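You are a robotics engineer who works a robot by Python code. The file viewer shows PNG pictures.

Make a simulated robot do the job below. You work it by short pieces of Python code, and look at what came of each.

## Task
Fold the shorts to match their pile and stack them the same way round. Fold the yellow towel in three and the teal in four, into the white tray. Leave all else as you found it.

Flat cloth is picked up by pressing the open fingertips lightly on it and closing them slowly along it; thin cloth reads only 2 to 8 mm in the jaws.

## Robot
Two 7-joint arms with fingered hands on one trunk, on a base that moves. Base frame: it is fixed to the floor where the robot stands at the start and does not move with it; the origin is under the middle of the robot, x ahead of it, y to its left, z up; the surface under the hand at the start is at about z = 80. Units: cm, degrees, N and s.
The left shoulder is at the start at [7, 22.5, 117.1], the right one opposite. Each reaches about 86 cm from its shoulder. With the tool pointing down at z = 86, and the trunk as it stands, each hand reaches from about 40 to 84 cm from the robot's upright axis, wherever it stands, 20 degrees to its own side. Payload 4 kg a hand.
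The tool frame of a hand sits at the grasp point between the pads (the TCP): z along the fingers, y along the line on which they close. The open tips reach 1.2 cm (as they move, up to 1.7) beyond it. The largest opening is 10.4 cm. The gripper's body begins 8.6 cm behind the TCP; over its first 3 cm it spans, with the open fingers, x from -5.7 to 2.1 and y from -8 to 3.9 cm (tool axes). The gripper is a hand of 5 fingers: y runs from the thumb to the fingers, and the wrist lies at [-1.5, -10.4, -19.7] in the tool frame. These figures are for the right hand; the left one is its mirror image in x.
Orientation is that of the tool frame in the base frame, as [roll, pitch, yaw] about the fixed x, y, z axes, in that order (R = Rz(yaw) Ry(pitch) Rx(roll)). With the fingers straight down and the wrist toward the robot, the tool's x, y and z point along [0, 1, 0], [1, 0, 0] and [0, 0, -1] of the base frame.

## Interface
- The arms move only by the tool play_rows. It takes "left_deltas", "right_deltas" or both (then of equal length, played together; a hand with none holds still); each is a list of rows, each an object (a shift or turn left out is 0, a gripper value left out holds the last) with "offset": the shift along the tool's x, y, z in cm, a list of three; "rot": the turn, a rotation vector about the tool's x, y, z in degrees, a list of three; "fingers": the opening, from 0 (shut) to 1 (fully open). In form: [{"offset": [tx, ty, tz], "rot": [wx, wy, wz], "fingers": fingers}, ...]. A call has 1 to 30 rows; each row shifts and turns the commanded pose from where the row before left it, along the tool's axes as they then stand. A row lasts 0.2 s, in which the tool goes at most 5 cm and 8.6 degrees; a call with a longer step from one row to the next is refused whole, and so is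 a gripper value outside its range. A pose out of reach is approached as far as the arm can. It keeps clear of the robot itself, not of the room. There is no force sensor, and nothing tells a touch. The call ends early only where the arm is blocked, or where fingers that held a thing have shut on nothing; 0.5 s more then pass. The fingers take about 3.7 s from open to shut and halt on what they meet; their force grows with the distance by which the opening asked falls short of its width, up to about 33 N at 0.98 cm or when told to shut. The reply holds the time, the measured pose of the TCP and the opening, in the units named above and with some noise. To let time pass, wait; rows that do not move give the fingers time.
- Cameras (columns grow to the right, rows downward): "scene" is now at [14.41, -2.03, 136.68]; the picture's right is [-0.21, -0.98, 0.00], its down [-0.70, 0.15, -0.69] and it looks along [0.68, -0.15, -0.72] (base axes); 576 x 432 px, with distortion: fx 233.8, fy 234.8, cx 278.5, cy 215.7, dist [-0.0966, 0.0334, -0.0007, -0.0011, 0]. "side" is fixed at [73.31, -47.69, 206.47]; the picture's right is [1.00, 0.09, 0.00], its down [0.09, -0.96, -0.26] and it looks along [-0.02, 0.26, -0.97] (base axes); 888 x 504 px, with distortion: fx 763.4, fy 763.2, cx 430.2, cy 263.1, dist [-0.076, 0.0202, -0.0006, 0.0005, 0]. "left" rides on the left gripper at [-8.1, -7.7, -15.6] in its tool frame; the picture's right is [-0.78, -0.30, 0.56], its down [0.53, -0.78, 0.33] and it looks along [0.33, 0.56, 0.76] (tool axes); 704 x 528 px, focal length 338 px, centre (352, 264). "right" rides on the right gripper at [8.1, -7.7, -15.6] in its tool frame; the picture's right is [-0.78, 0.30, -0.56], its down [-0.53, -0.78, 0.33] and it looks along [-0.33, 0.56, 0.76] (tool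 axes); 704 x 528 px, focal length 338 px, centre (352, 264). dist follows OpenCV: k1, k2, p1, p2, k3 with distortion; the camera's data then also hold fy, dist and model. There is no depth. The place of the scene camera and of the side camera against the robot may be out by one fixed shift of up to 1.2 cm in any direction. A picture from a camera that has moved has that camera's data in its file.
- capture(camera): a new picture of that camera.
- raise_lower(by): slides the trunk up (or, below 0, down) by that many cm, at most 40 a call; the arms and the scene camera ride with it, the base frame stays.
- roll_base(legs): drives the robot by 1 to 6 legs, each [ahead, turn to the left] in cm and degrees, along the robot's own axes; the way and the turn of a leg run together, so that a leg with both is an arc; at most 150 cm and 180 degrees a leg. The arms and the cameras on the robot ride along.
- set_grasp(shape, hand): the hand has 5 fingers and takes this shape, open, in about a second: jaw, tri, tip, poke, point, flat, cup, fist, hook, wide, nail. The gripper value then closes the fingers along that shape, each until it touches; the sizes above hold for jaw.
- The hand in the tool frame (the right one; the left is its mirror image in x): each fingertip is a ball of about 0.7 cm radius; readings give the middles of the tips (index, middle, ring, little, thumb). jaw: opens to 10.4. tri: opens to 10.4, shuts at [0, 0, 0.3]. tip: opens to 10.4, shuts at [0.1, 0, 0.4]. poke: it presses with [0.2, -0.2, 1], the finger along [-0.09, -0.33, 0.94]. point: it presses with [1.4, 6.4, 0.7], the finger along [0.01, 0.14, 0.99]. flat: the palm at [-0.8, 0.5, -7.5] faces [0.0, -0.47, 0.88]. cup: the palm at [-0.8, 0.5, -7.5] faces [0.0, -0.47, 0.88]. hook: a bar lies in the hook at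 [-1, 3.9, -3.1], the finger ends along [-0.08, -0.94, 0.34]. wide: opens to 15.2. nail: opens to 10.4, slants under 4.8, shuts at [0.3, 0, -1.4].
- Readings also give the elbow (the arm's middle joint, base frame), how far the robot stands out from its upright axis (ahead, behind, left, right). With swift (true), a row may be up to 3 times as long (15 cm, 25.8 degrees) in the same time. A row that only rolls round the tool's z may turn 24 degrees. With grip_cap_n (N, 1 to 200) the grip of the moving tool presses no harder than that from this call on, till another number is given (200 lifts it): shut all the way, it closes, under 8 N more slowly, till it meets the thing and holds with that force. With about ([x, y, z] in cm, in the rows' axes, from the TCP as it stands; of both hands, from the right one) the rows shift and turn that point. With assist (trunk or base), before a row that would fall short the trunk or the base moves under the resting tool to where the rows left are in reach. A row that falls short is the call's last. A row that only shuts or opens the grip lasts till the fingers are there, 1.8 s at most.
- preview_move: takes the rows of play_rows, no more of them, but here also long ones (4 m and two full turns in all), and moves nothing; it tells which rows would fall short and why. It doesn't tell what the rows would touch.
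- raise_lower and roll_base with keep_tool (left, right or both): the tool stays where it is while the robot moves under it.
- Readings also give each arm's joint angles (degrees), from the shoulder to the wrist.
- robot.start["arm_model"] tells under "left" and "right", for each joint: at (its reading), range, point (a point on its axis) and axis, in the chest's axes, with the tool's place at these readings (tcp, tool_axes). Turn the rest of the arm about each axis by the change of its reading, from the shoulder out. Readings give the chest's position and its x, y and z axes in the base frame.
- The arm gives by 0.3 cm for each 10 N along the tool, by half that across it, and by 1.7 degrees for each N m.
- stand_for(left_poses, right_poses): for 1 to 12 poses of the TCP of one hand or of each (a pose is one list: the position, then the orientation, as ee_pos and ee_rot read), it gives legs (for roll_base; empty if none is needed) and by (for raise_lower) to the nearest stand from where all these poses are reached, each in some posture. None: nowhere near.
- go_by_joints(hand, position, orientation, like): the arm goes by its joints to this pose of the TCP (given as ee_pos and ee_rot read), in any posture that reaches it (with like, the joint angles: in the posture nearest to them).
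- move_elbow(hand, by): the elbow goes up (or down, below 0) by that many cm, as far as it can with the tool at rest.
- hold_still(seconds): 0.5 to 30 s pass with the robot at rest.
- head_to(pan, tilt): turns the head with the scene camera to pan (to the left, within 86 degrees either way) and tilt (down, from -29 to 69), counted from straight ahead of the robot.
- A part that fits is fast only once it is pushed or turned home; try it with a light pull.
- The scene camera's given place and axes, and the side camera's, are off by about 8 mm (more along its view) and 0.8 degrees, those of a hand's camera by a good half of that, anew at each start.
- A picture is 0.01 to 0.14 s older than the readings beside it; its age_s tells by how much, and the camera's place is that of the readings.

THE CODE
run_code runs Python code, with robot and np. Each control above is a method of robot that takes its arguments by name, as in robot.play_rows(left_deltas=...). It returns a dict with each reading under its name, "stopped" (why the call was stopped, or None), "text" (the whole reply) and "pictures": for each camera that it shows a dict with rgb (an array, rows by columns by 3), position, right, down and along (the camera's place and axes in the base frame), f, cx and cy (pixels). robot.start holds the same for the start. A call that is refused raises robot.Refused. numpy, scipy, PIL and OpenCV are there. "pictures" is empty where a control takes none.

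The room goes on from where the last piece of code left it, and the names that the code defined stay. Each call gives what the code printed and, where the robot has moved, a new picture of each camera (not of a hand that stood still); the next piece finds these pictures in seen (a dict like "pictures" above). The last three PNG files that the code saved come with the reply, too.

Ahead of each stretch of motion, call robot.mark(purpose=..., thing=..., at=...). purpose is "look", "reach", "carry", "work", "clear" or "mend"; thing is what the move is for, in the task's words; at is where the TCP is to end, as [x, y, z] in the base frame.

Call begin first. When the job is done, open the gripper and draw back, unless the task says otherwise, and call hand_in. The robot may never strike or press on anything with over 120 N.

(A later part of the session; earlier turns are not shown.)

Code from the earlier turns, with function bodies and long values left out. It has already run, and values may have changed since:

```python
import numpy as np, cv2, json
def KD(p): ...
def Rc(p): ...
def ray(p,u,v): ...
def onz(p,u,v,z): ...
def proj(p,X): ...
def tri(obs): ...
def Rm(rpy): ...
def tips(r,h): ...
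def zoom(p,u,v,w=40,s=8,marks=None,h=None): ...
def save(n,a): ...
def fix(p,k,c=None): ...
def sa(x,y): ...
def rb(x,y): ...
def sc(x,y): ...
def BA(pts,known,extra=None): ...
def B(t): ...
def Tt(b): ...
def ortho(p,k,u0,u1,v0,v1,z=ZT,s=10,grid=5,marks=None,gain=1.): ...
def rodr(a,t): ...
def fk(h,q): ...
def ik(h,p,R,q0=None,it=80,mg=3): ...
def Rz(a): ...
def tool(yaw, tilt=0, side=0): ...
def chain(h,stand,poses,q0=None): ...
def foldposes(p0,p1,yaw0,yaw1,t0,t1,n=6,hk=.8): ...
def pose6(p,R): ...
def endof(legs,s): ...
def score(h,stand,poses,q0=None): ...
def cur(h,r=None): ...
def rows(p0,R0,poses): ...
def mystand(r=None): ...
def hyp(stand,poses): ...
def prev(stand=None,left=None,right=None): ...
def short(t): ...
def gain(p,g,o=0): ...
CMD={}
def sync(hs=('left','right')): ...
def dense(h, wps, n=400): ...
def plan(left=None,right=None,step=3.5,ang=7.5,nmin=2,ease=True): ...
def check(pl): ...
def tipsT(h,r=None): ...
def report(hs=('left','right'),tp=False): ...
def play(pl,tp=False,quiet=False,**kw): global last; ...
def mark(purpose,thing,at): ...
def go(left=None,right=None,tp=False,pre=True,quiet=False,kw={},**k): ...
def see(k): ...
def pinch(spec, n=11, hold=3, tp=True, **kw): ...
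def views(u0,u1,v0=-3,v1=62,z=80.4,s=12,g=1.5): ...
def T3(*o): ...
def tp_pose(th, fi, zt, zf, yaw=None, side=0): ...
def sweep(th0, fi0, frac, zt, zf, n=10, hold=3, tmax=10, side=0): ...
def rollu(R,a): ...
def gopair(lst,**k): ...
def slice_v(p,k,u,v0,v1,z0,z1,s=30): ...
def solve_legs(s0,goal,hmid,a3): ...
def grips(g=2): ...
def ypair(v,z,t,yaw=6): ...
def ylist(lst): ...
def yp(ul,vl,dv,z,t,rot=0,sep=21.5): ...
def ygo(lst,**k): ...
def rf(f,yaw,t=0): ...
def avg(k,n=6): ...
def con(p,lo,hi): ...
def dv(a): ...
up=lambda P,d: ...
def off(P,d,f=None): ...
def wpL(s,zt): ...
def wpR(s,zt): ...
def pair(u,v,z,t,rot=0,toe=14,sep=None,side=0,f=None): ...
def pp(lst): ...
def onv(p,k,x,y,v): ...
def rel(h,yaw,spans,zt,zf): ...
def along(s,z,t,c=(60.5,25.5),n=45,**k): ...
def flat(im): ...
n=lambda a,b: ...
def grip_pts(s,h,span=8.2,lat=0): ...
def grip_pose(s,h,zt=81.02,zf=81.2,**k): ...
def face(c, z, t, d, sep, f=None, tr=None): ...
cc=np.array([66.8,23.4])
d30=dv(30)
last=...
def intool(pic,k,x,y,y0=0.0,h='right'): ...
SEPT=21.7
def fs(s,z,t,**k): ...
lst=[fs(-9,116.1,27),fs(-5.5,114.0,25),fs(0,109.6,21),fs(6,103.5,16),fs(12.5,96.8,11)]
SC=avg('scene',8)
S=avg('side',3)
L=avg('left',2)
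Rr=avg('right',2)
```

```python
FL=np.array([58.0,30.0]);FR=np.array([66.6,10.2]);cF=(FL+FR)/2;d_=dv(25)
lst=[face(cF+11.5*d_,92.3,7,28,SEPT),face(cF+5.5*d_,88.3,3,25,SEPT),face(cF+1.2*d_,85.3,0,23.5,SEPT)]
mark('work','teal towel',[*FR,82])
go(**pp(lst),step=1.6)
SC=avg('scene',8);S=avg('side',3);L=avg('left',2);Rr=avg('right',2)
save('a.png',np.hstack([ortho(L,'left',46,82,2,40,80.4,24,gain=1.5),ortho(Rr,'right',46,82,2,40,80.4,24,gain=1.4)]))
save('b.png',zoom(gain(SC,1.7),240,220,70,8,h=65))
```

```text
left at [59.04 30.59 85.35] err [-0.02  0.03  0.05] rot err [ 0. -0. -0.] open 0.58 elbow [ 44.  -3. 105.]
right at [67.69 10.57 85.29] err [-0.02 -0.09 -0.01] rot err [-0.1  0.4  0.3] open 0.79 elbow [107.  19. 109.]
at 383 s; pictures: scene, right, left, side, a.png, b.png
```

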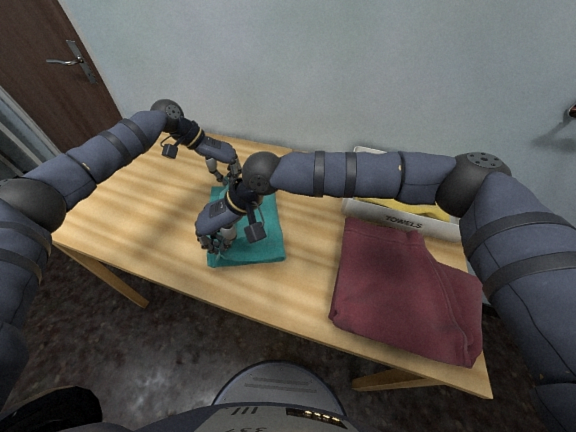

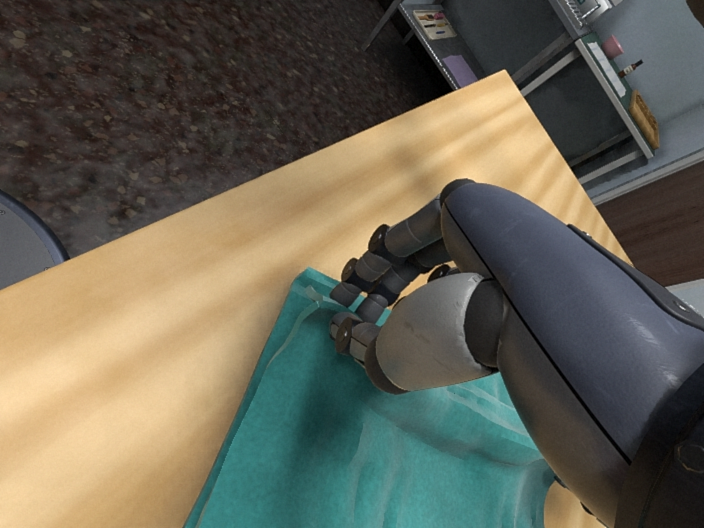

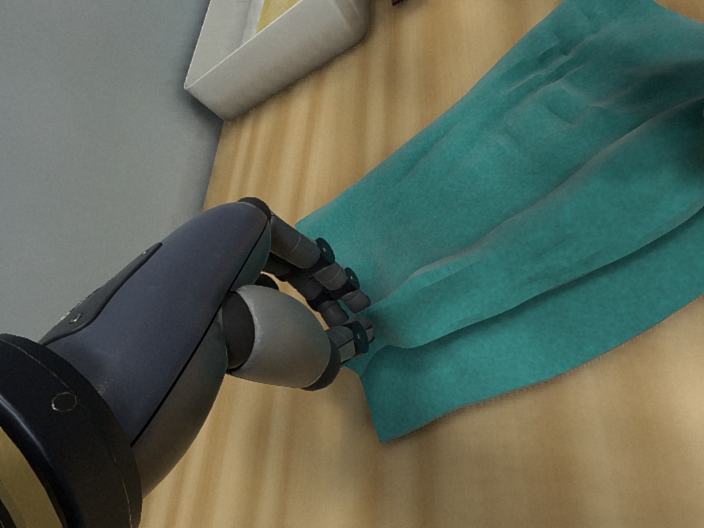

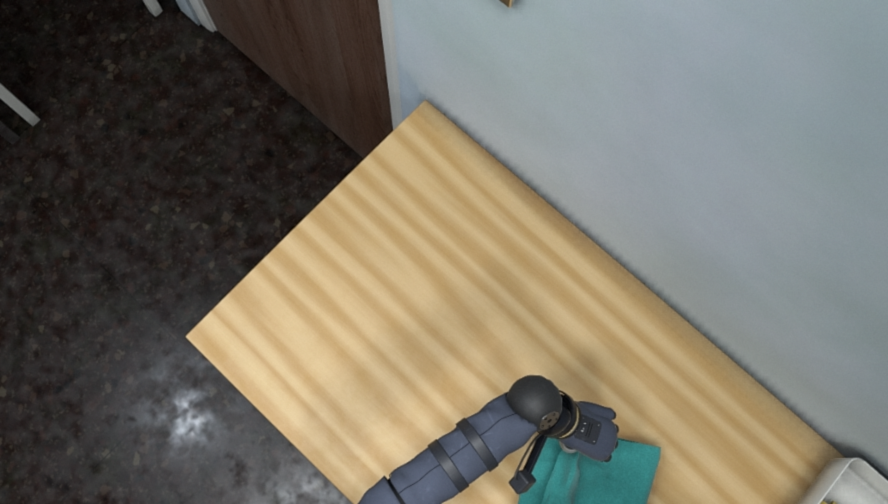

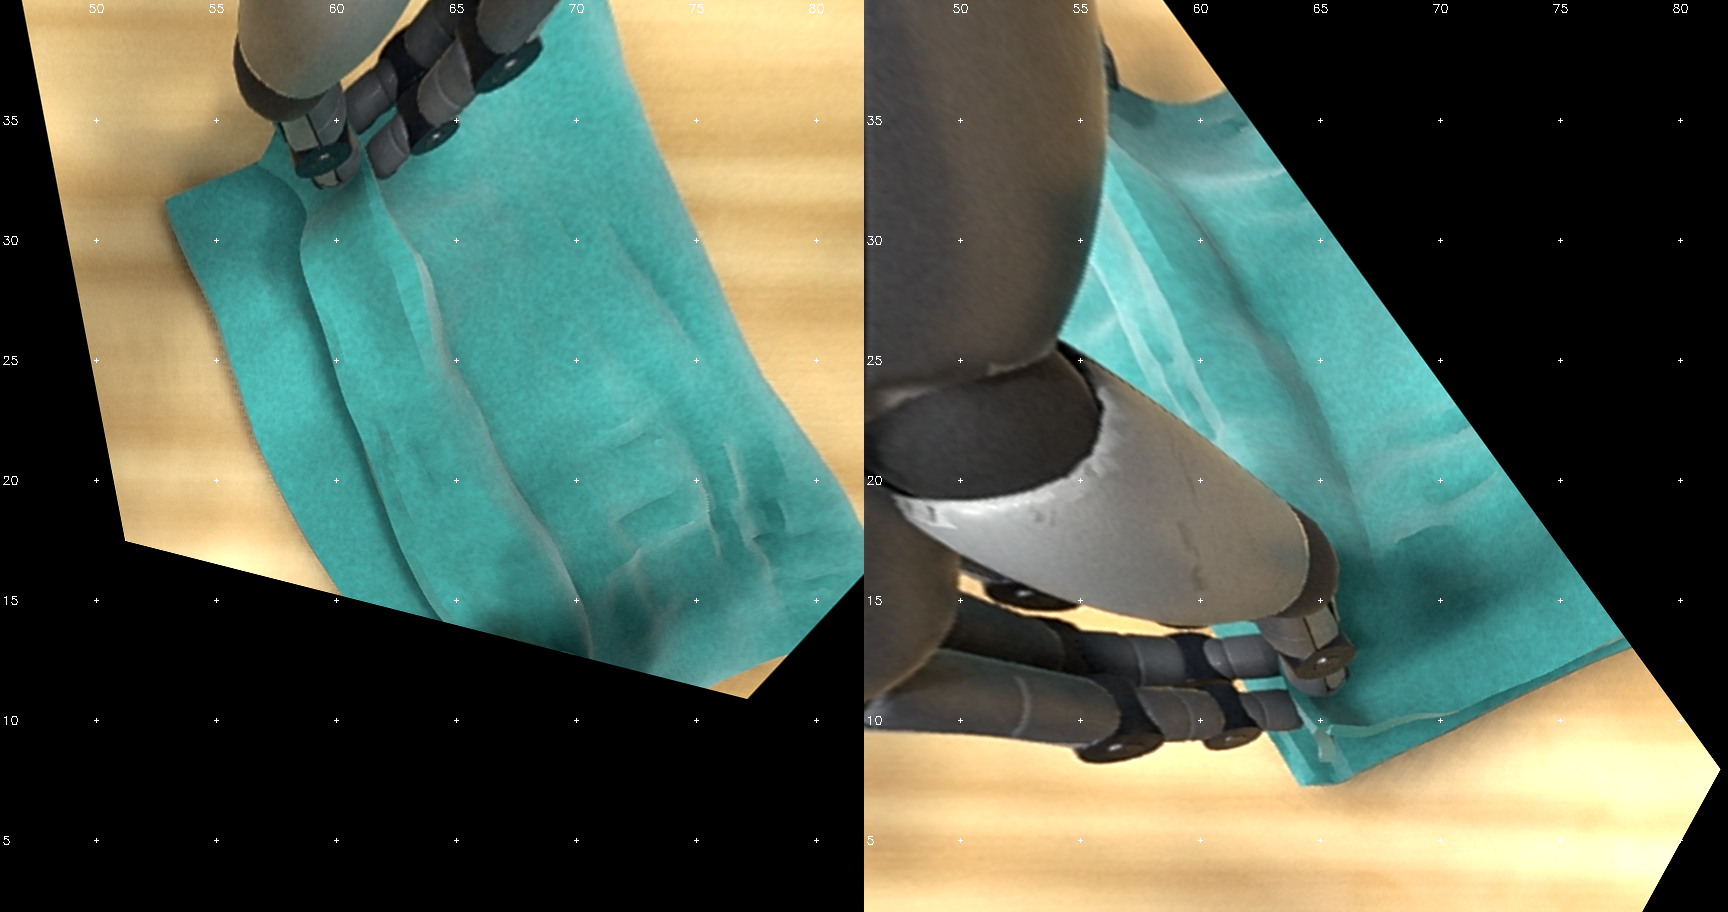

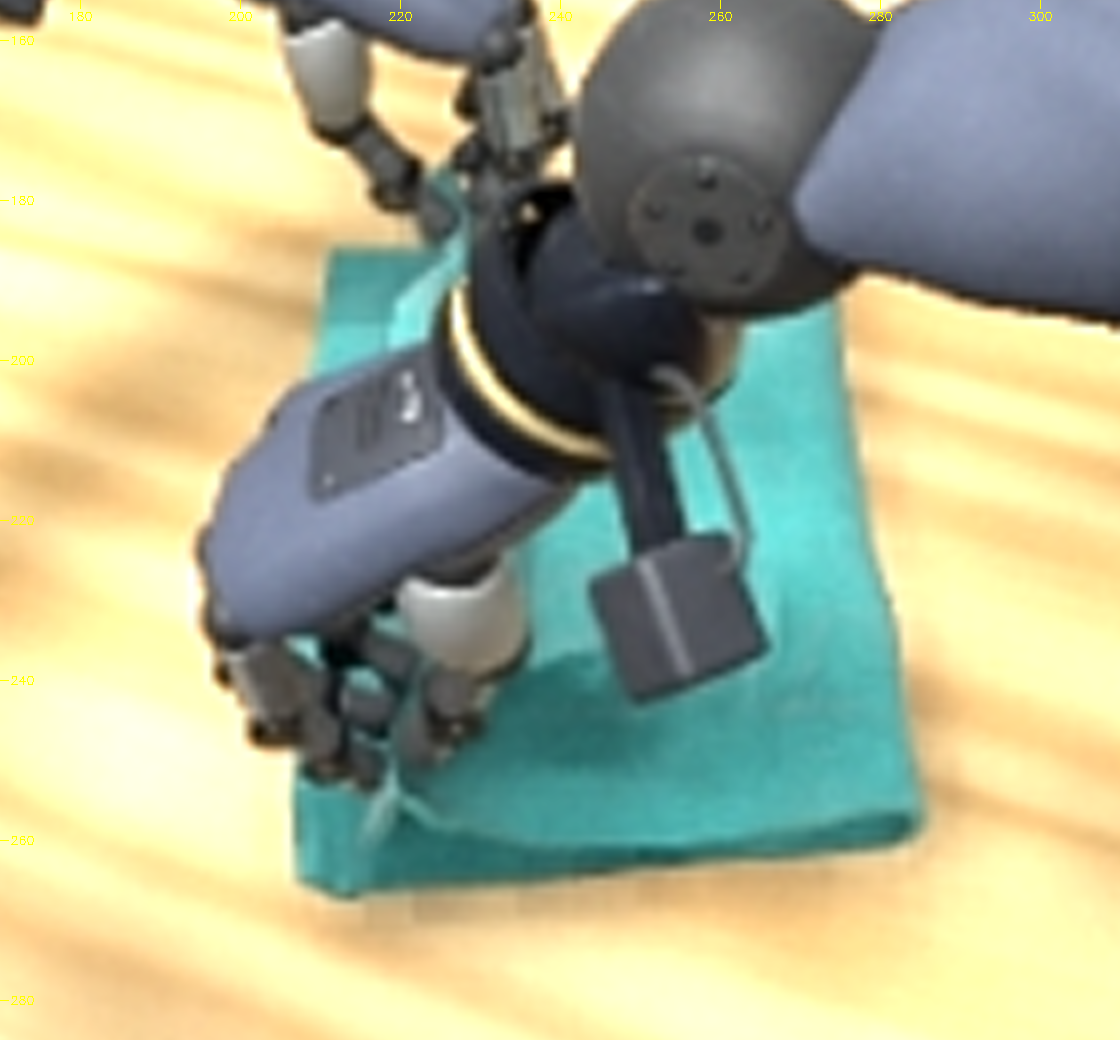

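```python
d_=dv(23.5)
lst=[face(cF-1.3*d_,84.7,0,23.5,SEPT),face(cF-1.3*d_,83.7,0,23.5,SEPT),face(cF-0.4*d_,82.7,0,23.5,SEPT),face(cF-0.1*d_,82.05,0,23.5,SEPT)]
go(**pp(lst),step=0.8,tp=True)
SC=avg('scene',8);S=avg('side',3);L=avg('left',2);Rr=avg('right',2)
save('a.png',np.hstack([ortho(L,'left',46,82,2,40,80.6,24,gain=1.5),ortho(Rr,'right',46,82,2,40,80.6,24,gain=1.4)]))
save('b.png',zoom(gain(SC,1.7),240,220,70,8,h=65))
```

```text
left at [57.9  29.99 82.15] err [ 0.02 -0.02  0.1 ] rot err [-0.1 -0.  -0. ] open 0.58 elbow [ 44.  -4. 104.]
   tips [[59.3, 30.02, 81.63], [58.37, 31.4, 81.72], [57.15, 32.76, 82.07], [56.8, 34.13, 83.33], [57.57, 29.52, 82.05]] 
   tool [[-0.53, 1.29, 0.52], [1.1, 0.99, 0.43], [2.84, 0.41, 0.08], [4.23, 0.64, -1.19], [-0.3, -0.49, 0.1]]
right at [66.52 10.06 82.13] err [-0.01 -0.05  0.08] rot err [-0.   0.   0.3] open 0.79 elbow [106.  19. 107.]
   tips [[65.64, 8.91, 81.75], [65.17, 10.64, 81.94], [64.97, 12.31, 82.1], [64.21, 13.69, 83.36], [66.9, 10.1, 82.0]] 
   tool [[0.7, 1.27, 0.38], [-1.08, 1.0, 0.19], [-2.69, 0.52, 0.03], [-4.26, 0.65, -1.23], [0.11, -0.36, 0.13]]
at 385 s; pictures: scene, right, left, side, a.png, b.png
```

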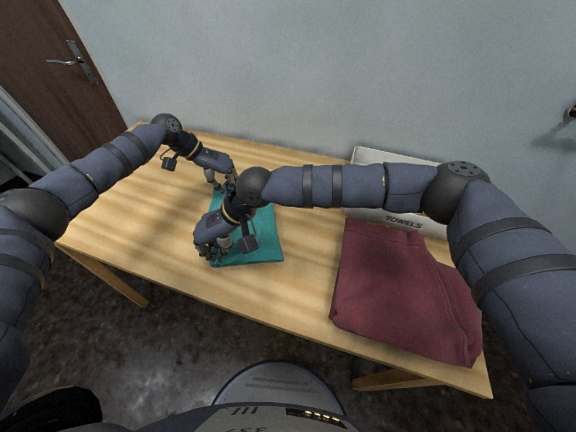

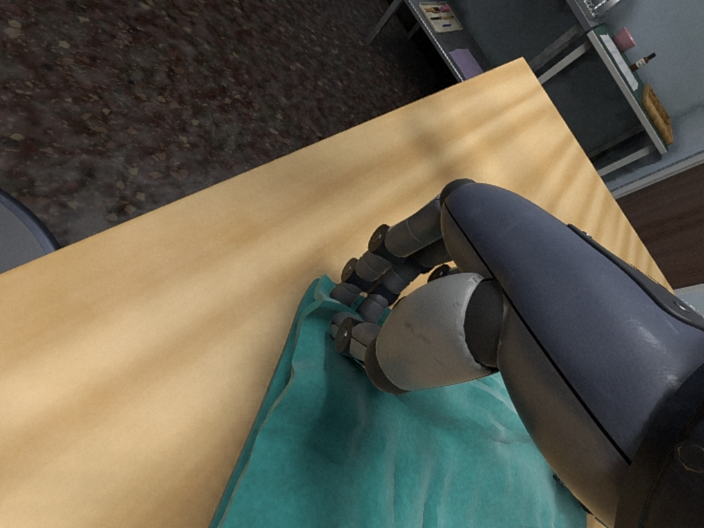

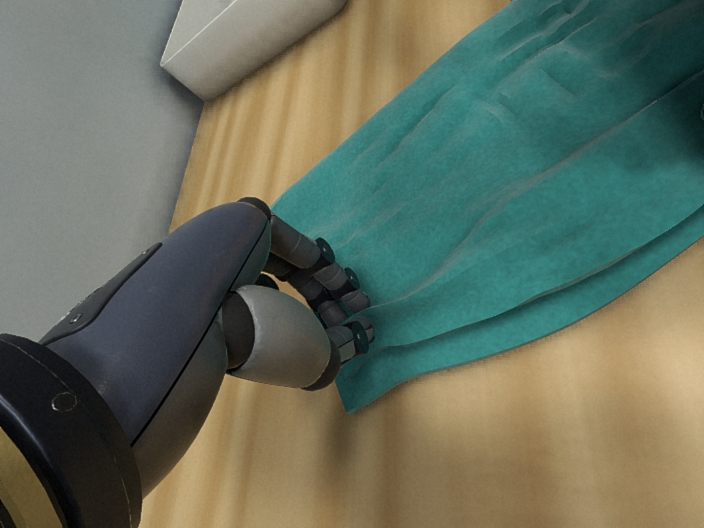

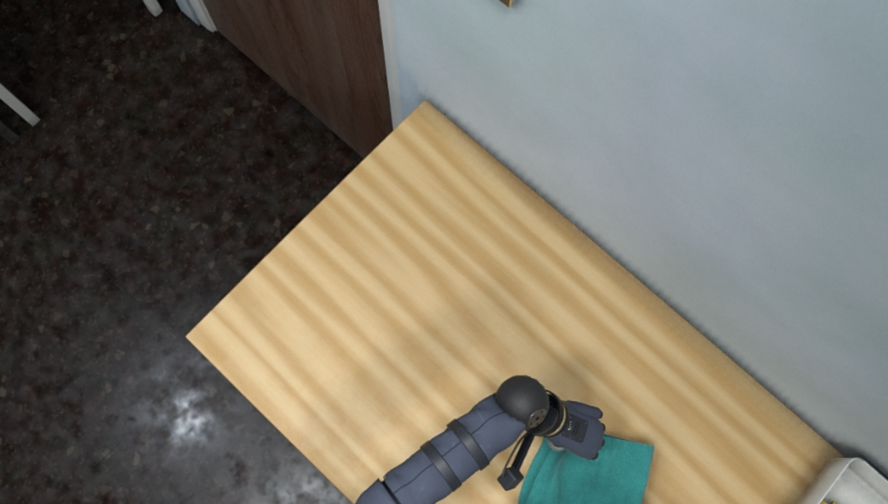

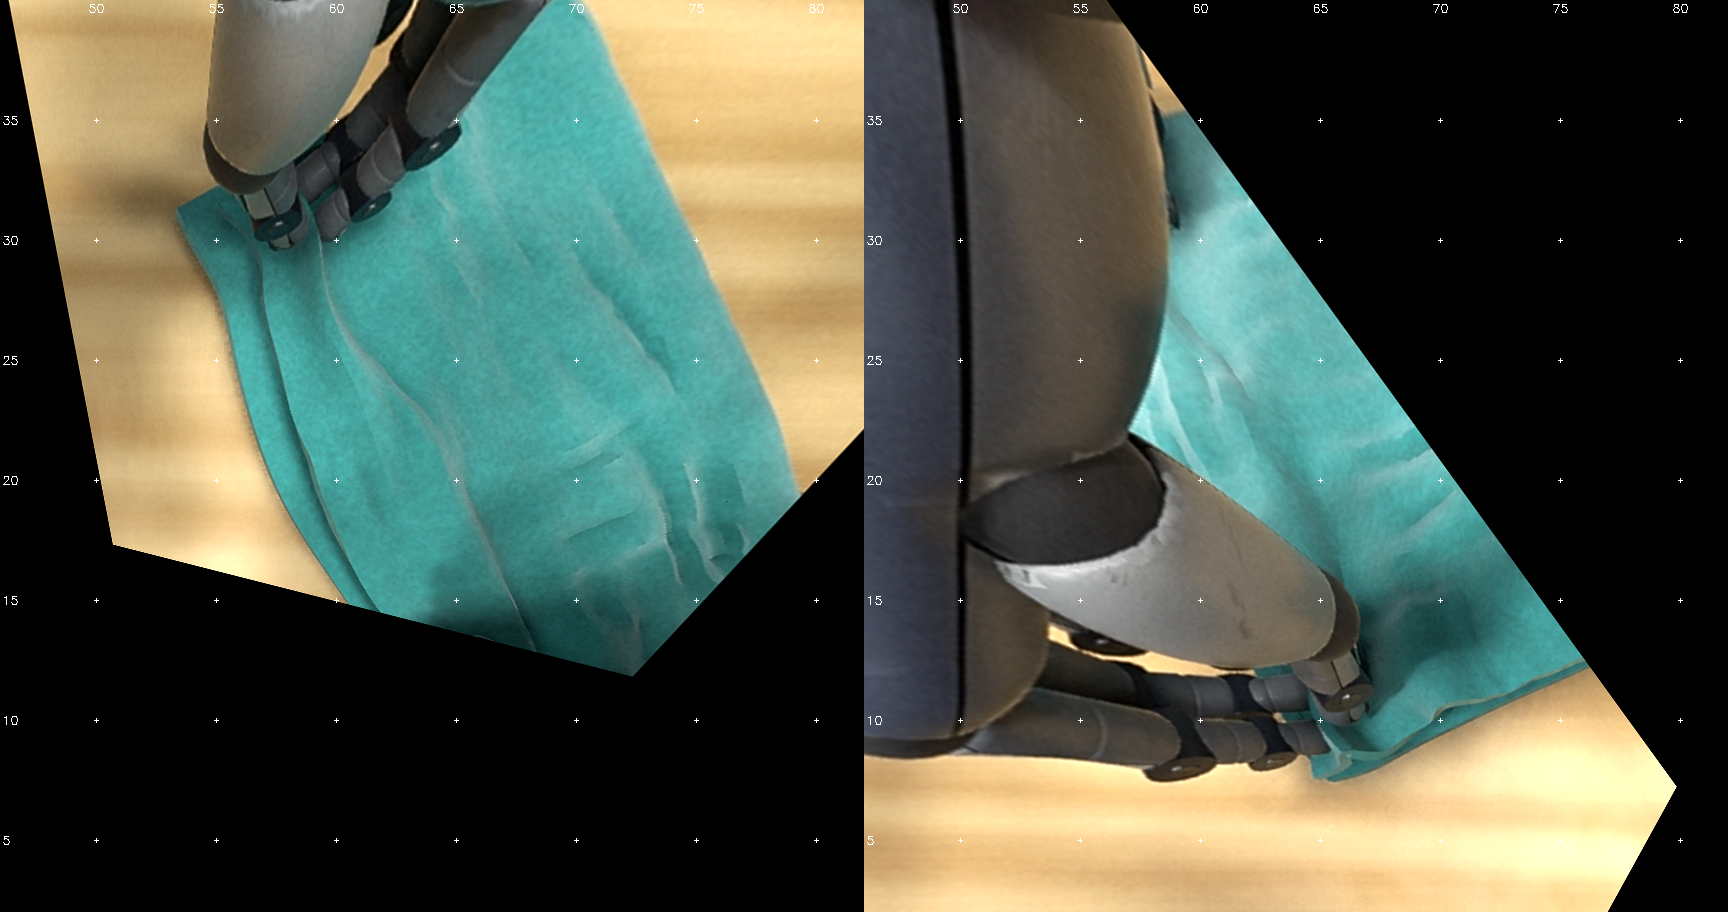

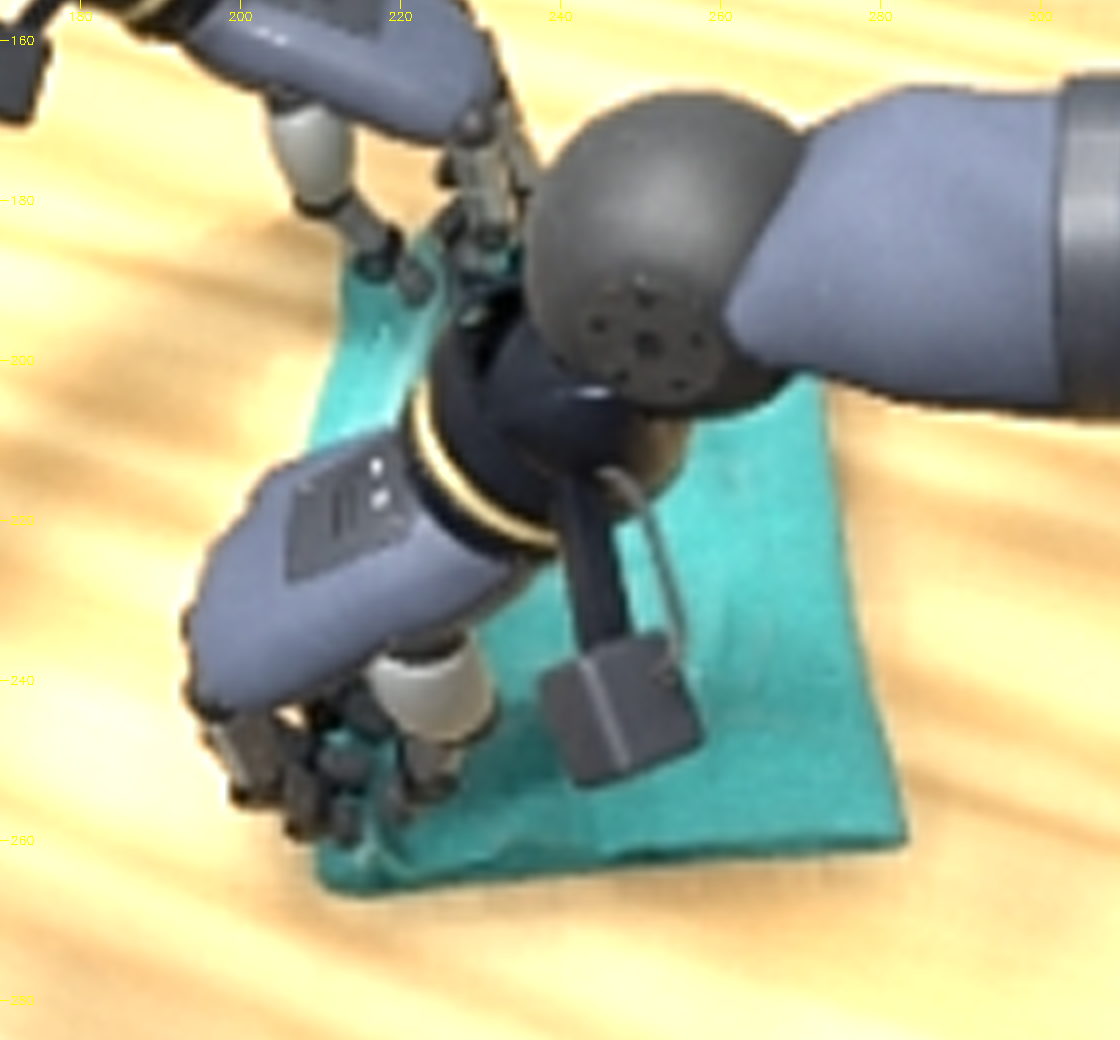

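```python
pL=CMD['left'][0][:2];pR=CMD['right'][0][:2]
fi=pL+0.75*d_;thr=pR+0.75*d_
spL=[1.5,1.9,2.4,2.9,3.4,3.9,4.2];spR=[1.5,1.9,2.2,2.5,2.8,3.0,3.2]
l=[tp_pose(fi-s*d_,fi,81.28,81.36) for s in spL];r=[tp_pose(thr,thr-s*d_,81.38,81.28) for s in spR]
l+=[off(l[-1],[0,0,d],l[-1][2]+e) for d,e in((.3,.03),(1.0,.06),(2.4,.09),(4,.12))];r+=[off(r[-1],[0,0,d],r[-1][2]+e) for d,e in((.3,.04),(1.0,.08),(2.4,.12),(4,.16))]
mark('clear','teal towel',l[-1][0])
ok=play({'left':l,'right':r},tp=False)
if ok:
    H=pair(67.7,23.4,92,0,24,18,sep=15,side=8,f=0.62)
    midL=((CMD['left'][0]+H[0][0])/2+[-2,0,2],tool(60,0,-4),0.5);midR=((CMD['right'][0]+H[1][0])/2+[3,-1,2],tool(168,0,4),0.5)
    mark('reach','teal towel',H[0][0])
    go(left=[midL,H[0]],right=[midR,H[1]],step=2.5)
SC=avg('scene',10);L=avg('left',3);Rr=avg('right',3)
save('a.png',np.hstack([ortho(L,'left',48,88,2,44,80.8,22,gain=1.5),ortho(Rr,'right',48,88,2,44,80.8,22,gain=1.4)]))
save('b.png',zoom(gain(SC,1.7),245,220,60,9,h=60))
```

```text
left at [56.65 29.49 85.74] err [0.02 0.03 0.06] rot err [ 0.1 -0.   0.1] open 3.34 elbow [ 43.  -5. 105.]
right at [65.73  9.81 85.75] err [-0.02  0.04  0.06] rot err [0.  0.2 0.2] open 3.22 elbow [105.  19. 109.]
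left at [60.85 20.34 92.02] err [ 0.   -0.01  0.02] rot err [-0.   0.1  0.2] open 6.48 elbow [ 38. -14. 109.]
right at [74.63 26.44 92.  ] err [ 0.07 -0.01  0.  ] rot err [ 0.1  0.2 -0.3] open 6.62 elbow [116.  20. 115.]
at 391 s; pictures: scene, right, left, side, a.png, b.png
```

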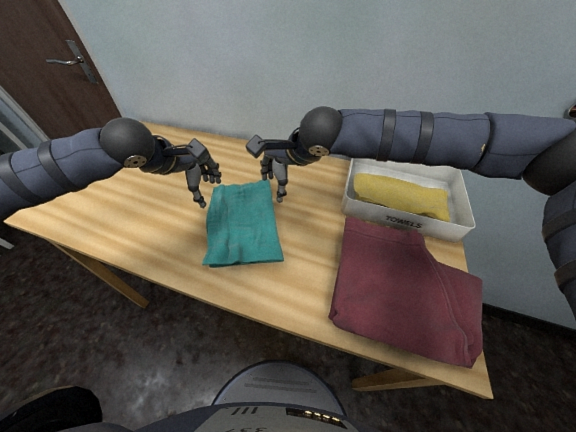

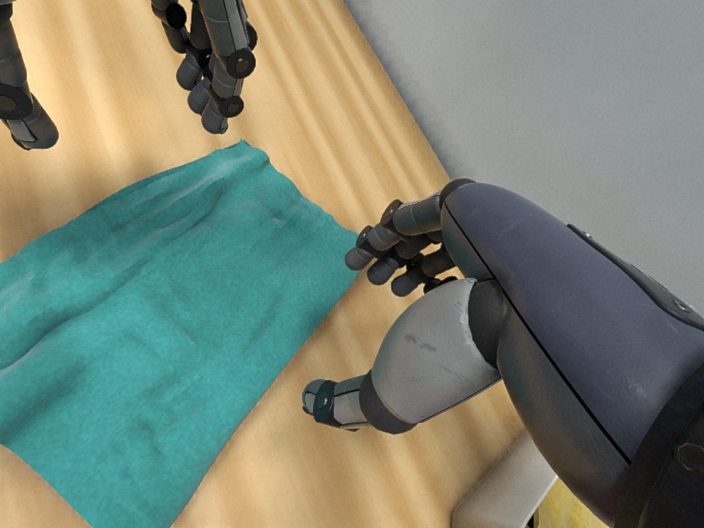

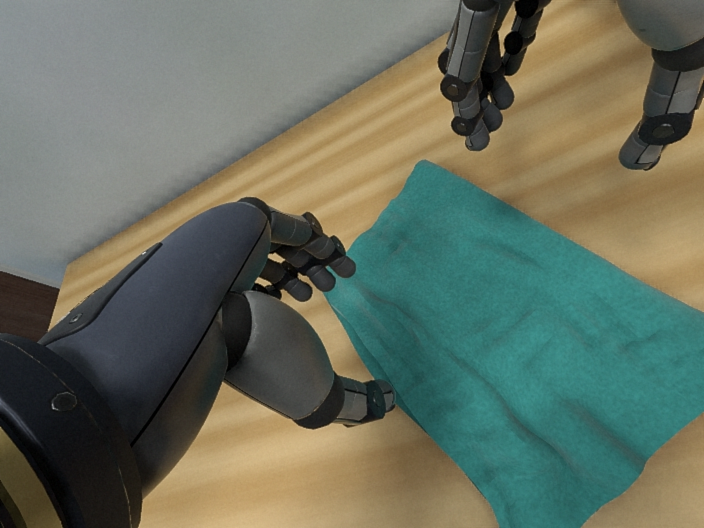

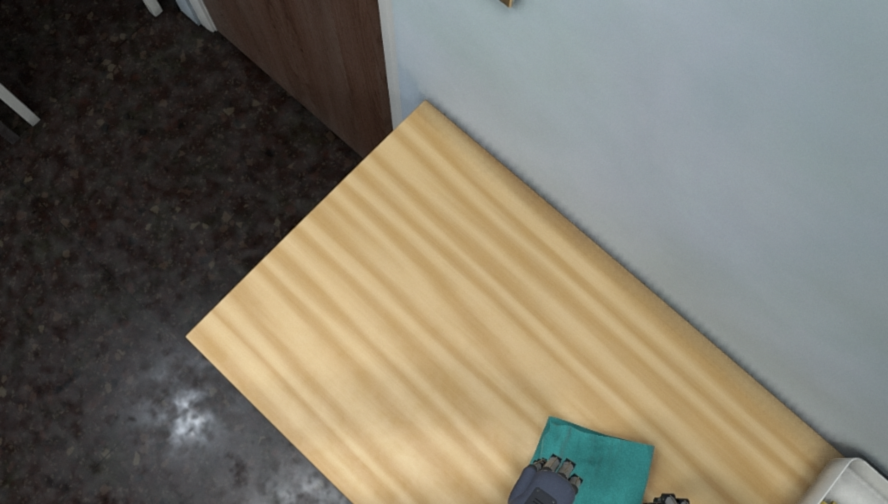

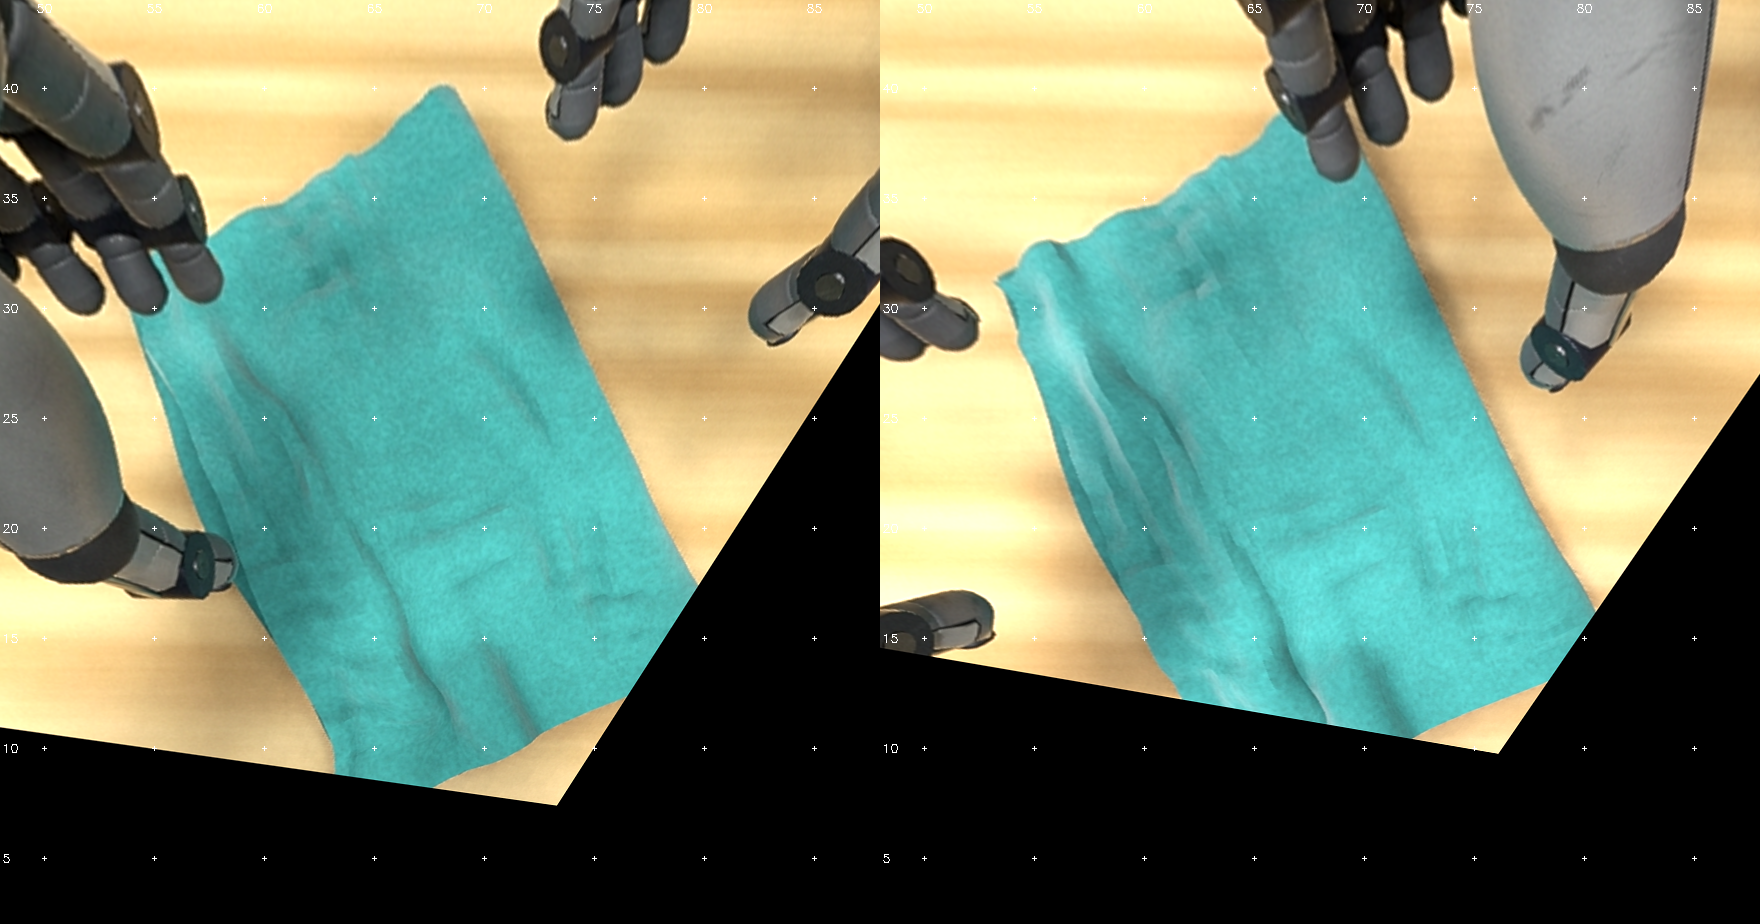

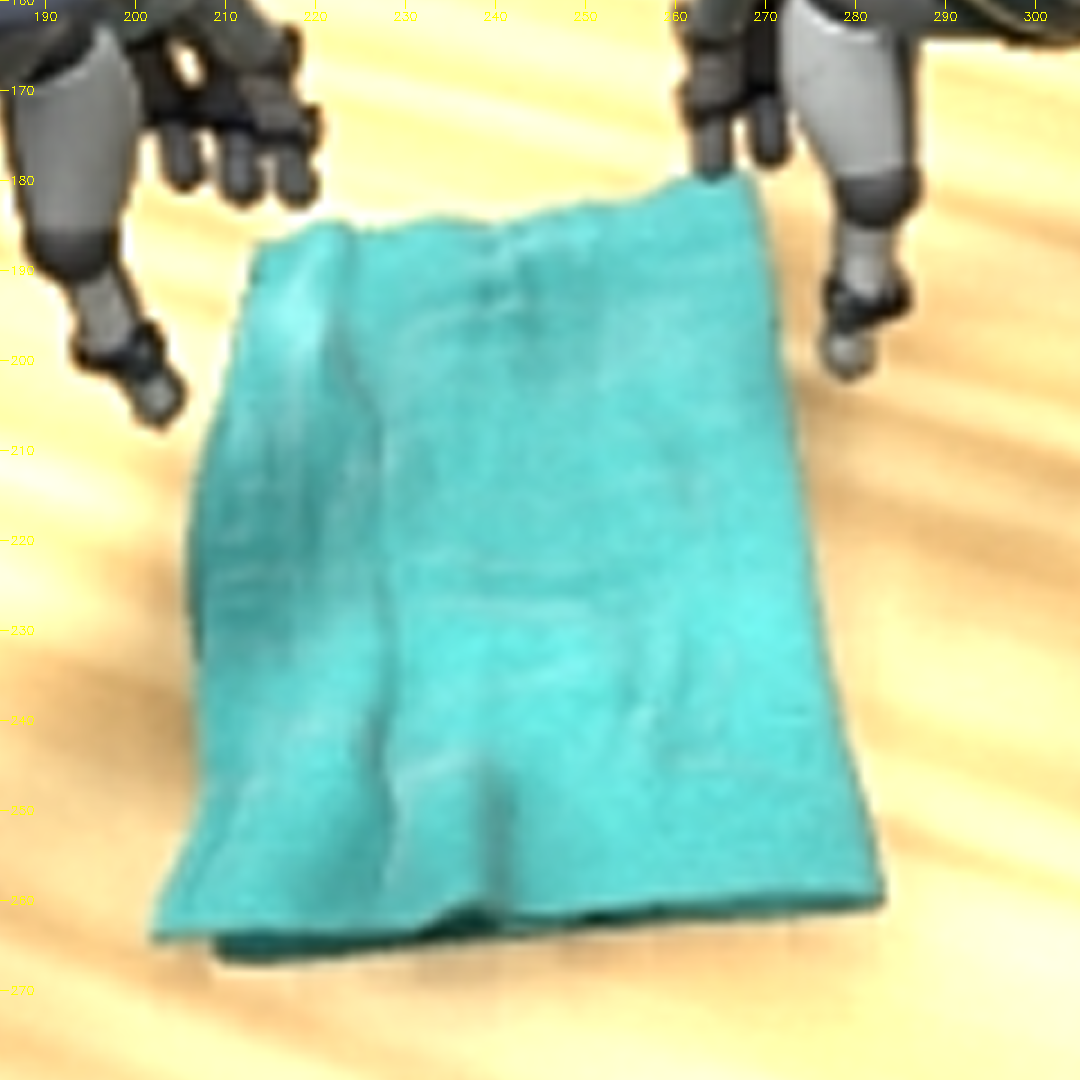

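```python
S=avg('side',3)
A_=T3((L,'left',422,159),(S,'side',654,446),(SC,'scene',267.5,179))[0];B_=T3((Rr,'right',243,140),(S,'side',551,417),(SC,'scene',213.5,187))[0]
C_=Tt(onz(fix(SC,'scene'),283,260.5,80.6));D_=Tt(onz(fix(SC,'scene'),209,266.3,80.4));print(A_,B_,C_.round(1),D_.round(1))
m0=(B_+D_)[:2]/2;m1=(A_+C_)[:2]/2;ang=np.degrees(np.arctan2(*(m1-m0)[::-1]));print(m0,m1,ang,np.linalg.norm(m1-m0))
ax=dv(ang);SD=8;TOE=18
def grip_pts(s,h,span=8.2,lat=0):
    c=m0+s*ax+lat*dv(ang+90);y=ang+90+(TOE if h=='right' else -TOE)
    return c-span/2*dv(y),c+span/2*dv(y)
gL=grip_pts(3.0,'left',lat=-0.2);gR=grip_pts(16.0,'right',lat=-0.2)
PL=tp_pose(*gL,81.0,81.2,side=-SD);PR=tp_pose(*gR,81.0,81.2,side=SD)
save('a.png',np.hstack([ortho(L,'left',48,88,2,44,80.8,22,gain=1.5,marks=[*gL,*gR,m0,m1]),ortho(SC,'scene',48,88,2,44,80.8,22,gain=1.4,marks=[*gL,*gR,m0,m1])]))
plG=plan(left=[off(PL,[0,0,3]),PL],right=[off(PR,[0,0,3]),PR],step=1.8);print(check(plG))
```

```text
[68.67 39.11 81.94] [53.7  31.37 81.03] [81.5 14.5 80.6] [65.3  7.4 80.4]
[59.47958411 19.39464273] [75.09424451 26.79275958] 25.35126681435654 17.278592309825665
every row is in reach
at 391 s; pictures: scene, side, a.png
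```

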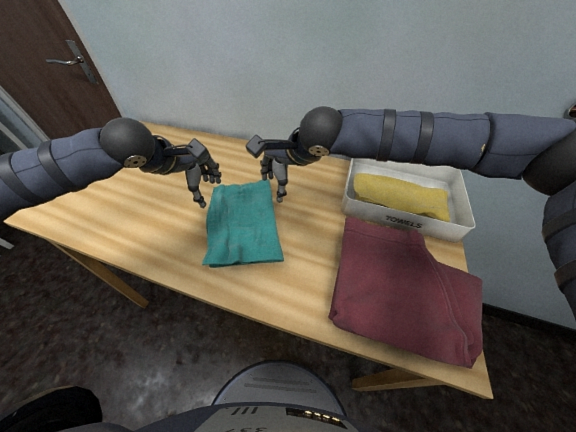

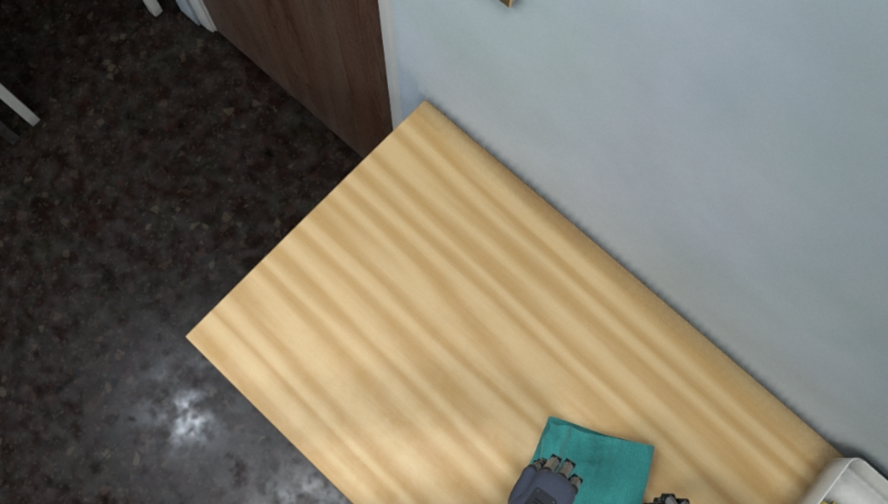

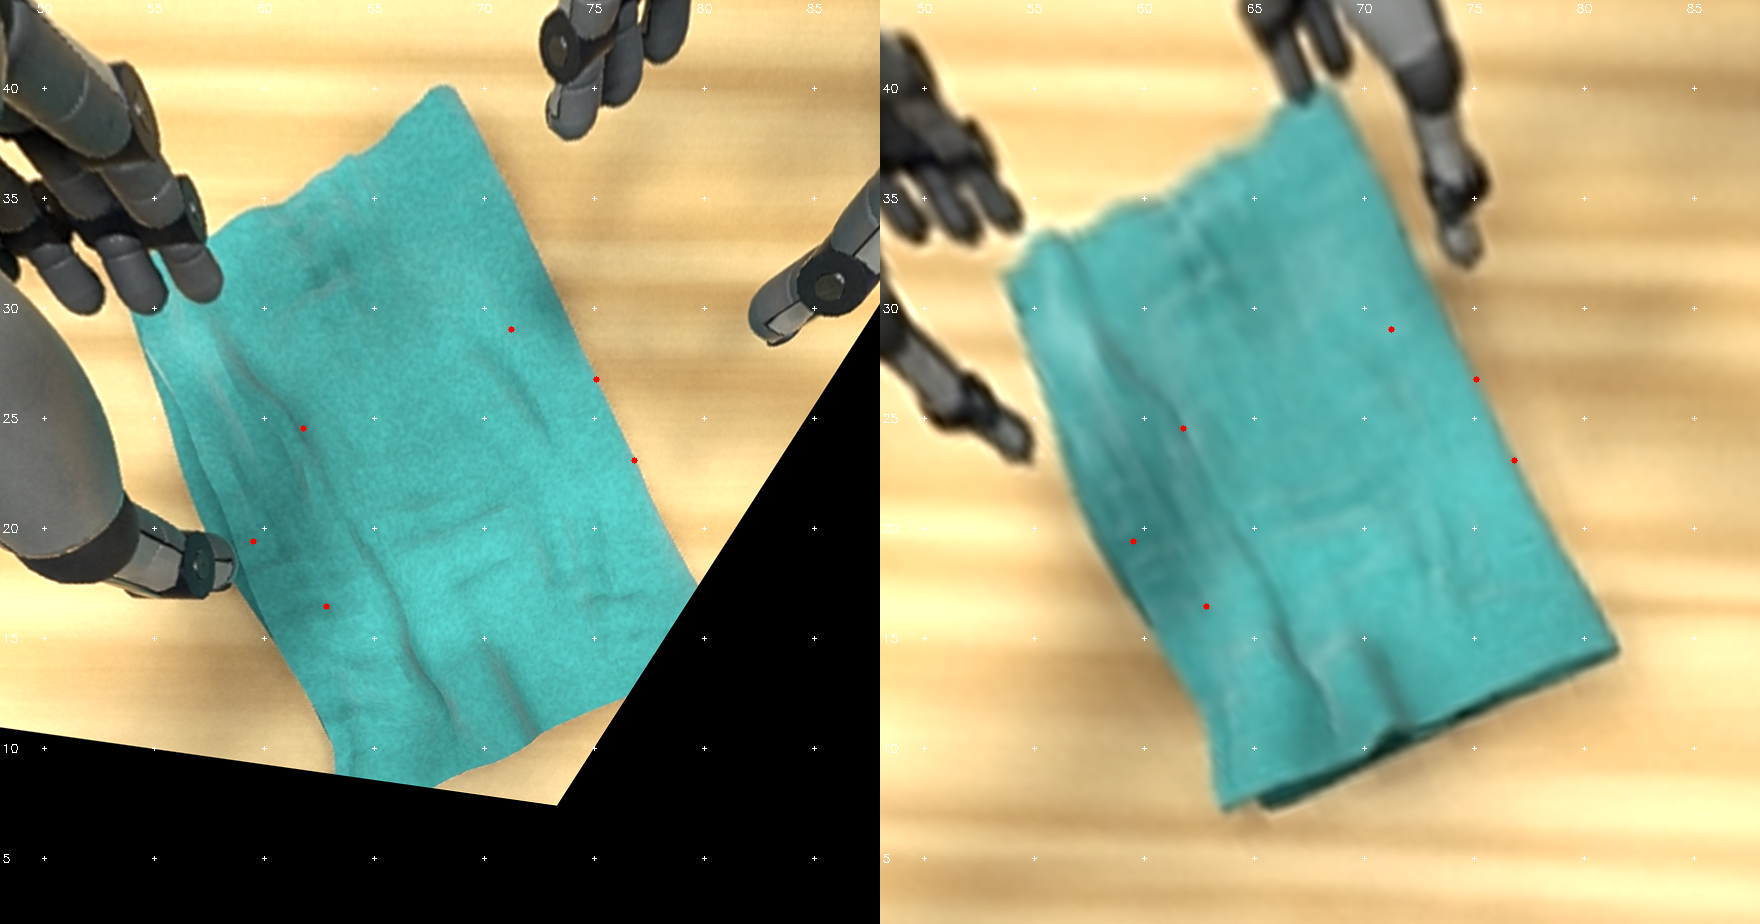

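```python
gL=grip_pts(1.75,'left',lat=-0.2);gR=grip_pts(14.7,'right',lat=-0.2)
PL=tp_pose(*gL,81.0,81.2,side=-SD);PR=tp_pose(*gR,81.0,81.2,side=SD)
mark('reach','teal towel',PL[0])
ok=go(left=[off(PL,[0,0,3]),PL],right=[off(PR,[0,0,3]),PR],step=1.8,tp=True)
eL=cur('left')[0][2]-CMD['left'][0][2];eR=cur('right')[0][2]-CMD['right'][0][2]
if ok and 0.15<eL<0.48 and 0.15<eR<0.48:
    sl=sweep(*gL,0.35,81.02,81.18,n=18,hold=4,side=-SD);sr=sweep(*gR,0.35,81.02,81.18,n=18,hold=4,side=SD)
    mark('work','teal towel',sl[-1][0])
    play({'left':sl,'right':sr},tp=True,grip_cap_n=20)
grips(1.6)
SC=avg('scene',8);save('b.png',zoom(gain(SC,1.7),245,220,60,9,h=60))
```

```text
left at [61.15 19.97 81.82] err [0.05 0.02 0.36] rot err [-0. -0. -0.] open 6.67 elbow [ 38. -15. 105.]
   tips [[61.33, 24.01, 81.69], [59.65, 23.85, 81.42], [57.88, 23.7, 81.56], [56.28, 23.54, 82.57], [61.73, 15.93, 81.44]] 
   tool [[-0.65, 3.98, 0.36], [1.06, 4.02, 0.4], [2.79, 4.11, 0.01], [4.25, 4.19, -1.21], [-0.03, -4.09, 0.25]]
right at [72.86 25.5  81.81] err [-0.04 -0.04  0.35] rot err [ 0.1  0.4 -0.2] open 6.65 elbow [114.  20. 109.]
   tips [[69.64, 27.95, 81.64], [70.85, 29.16, 81.5], [72.11, 30.42, 81.58], [73.19, 31.44, 82.57], [75.61, 22.41, 81.4]] 
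   tool [[0.62, 3.98, 0.43], [-1.1, 4.03, 0.32], [-2.85, 4.09, -0.01], [-4.18, 4.14, -1.2], [0.06, -4.15, 0.25]]
left at [61.42 18.97 81.68] err [0.19 0.07 0.22] rot err [ 0.2 -0.1 -0.2] open 1.39 elbow [ 38. -17. 104.]
   tips [[61.8, 20.74, 81.62], [60.16, 20.43, 81.44], [58.56, 19.91, 81.4], [56.86, 19.53, 82.47], [61.74, 18.62, 81.62]] 
   tool [[-0.54, 1.68, 0.43], [1.13, 1.54, 0.35], [2.77, 1.22, 0.1], [4.33, 1.24, -1.21], [-0.27, -0.39, 0.03]]
right at [73.54 24.66 81.63] err [-0.08 -0.11  0.17] rot err [0.1 0.4 0.2] open 1.61 elbow [116.  19. 106.]
   tips [[71.9, 25.36, 81.61], [73.01, 26.72, 81.4], [74.54, 27.41, 81.4], [75.82, 28.63, 82.48], [73.55, 24.2, 81.57]] 
   tool [[0.65, 1.61, 0.4], [-1.11, 1.79, 0.39], [-2.66, 1.25, 0.07], [-4.26, 1.44, -1.23], [0.3, -0.34, 0.05]]
at 398 s; pictures: scene, right, left, side, a.png, b.png
```

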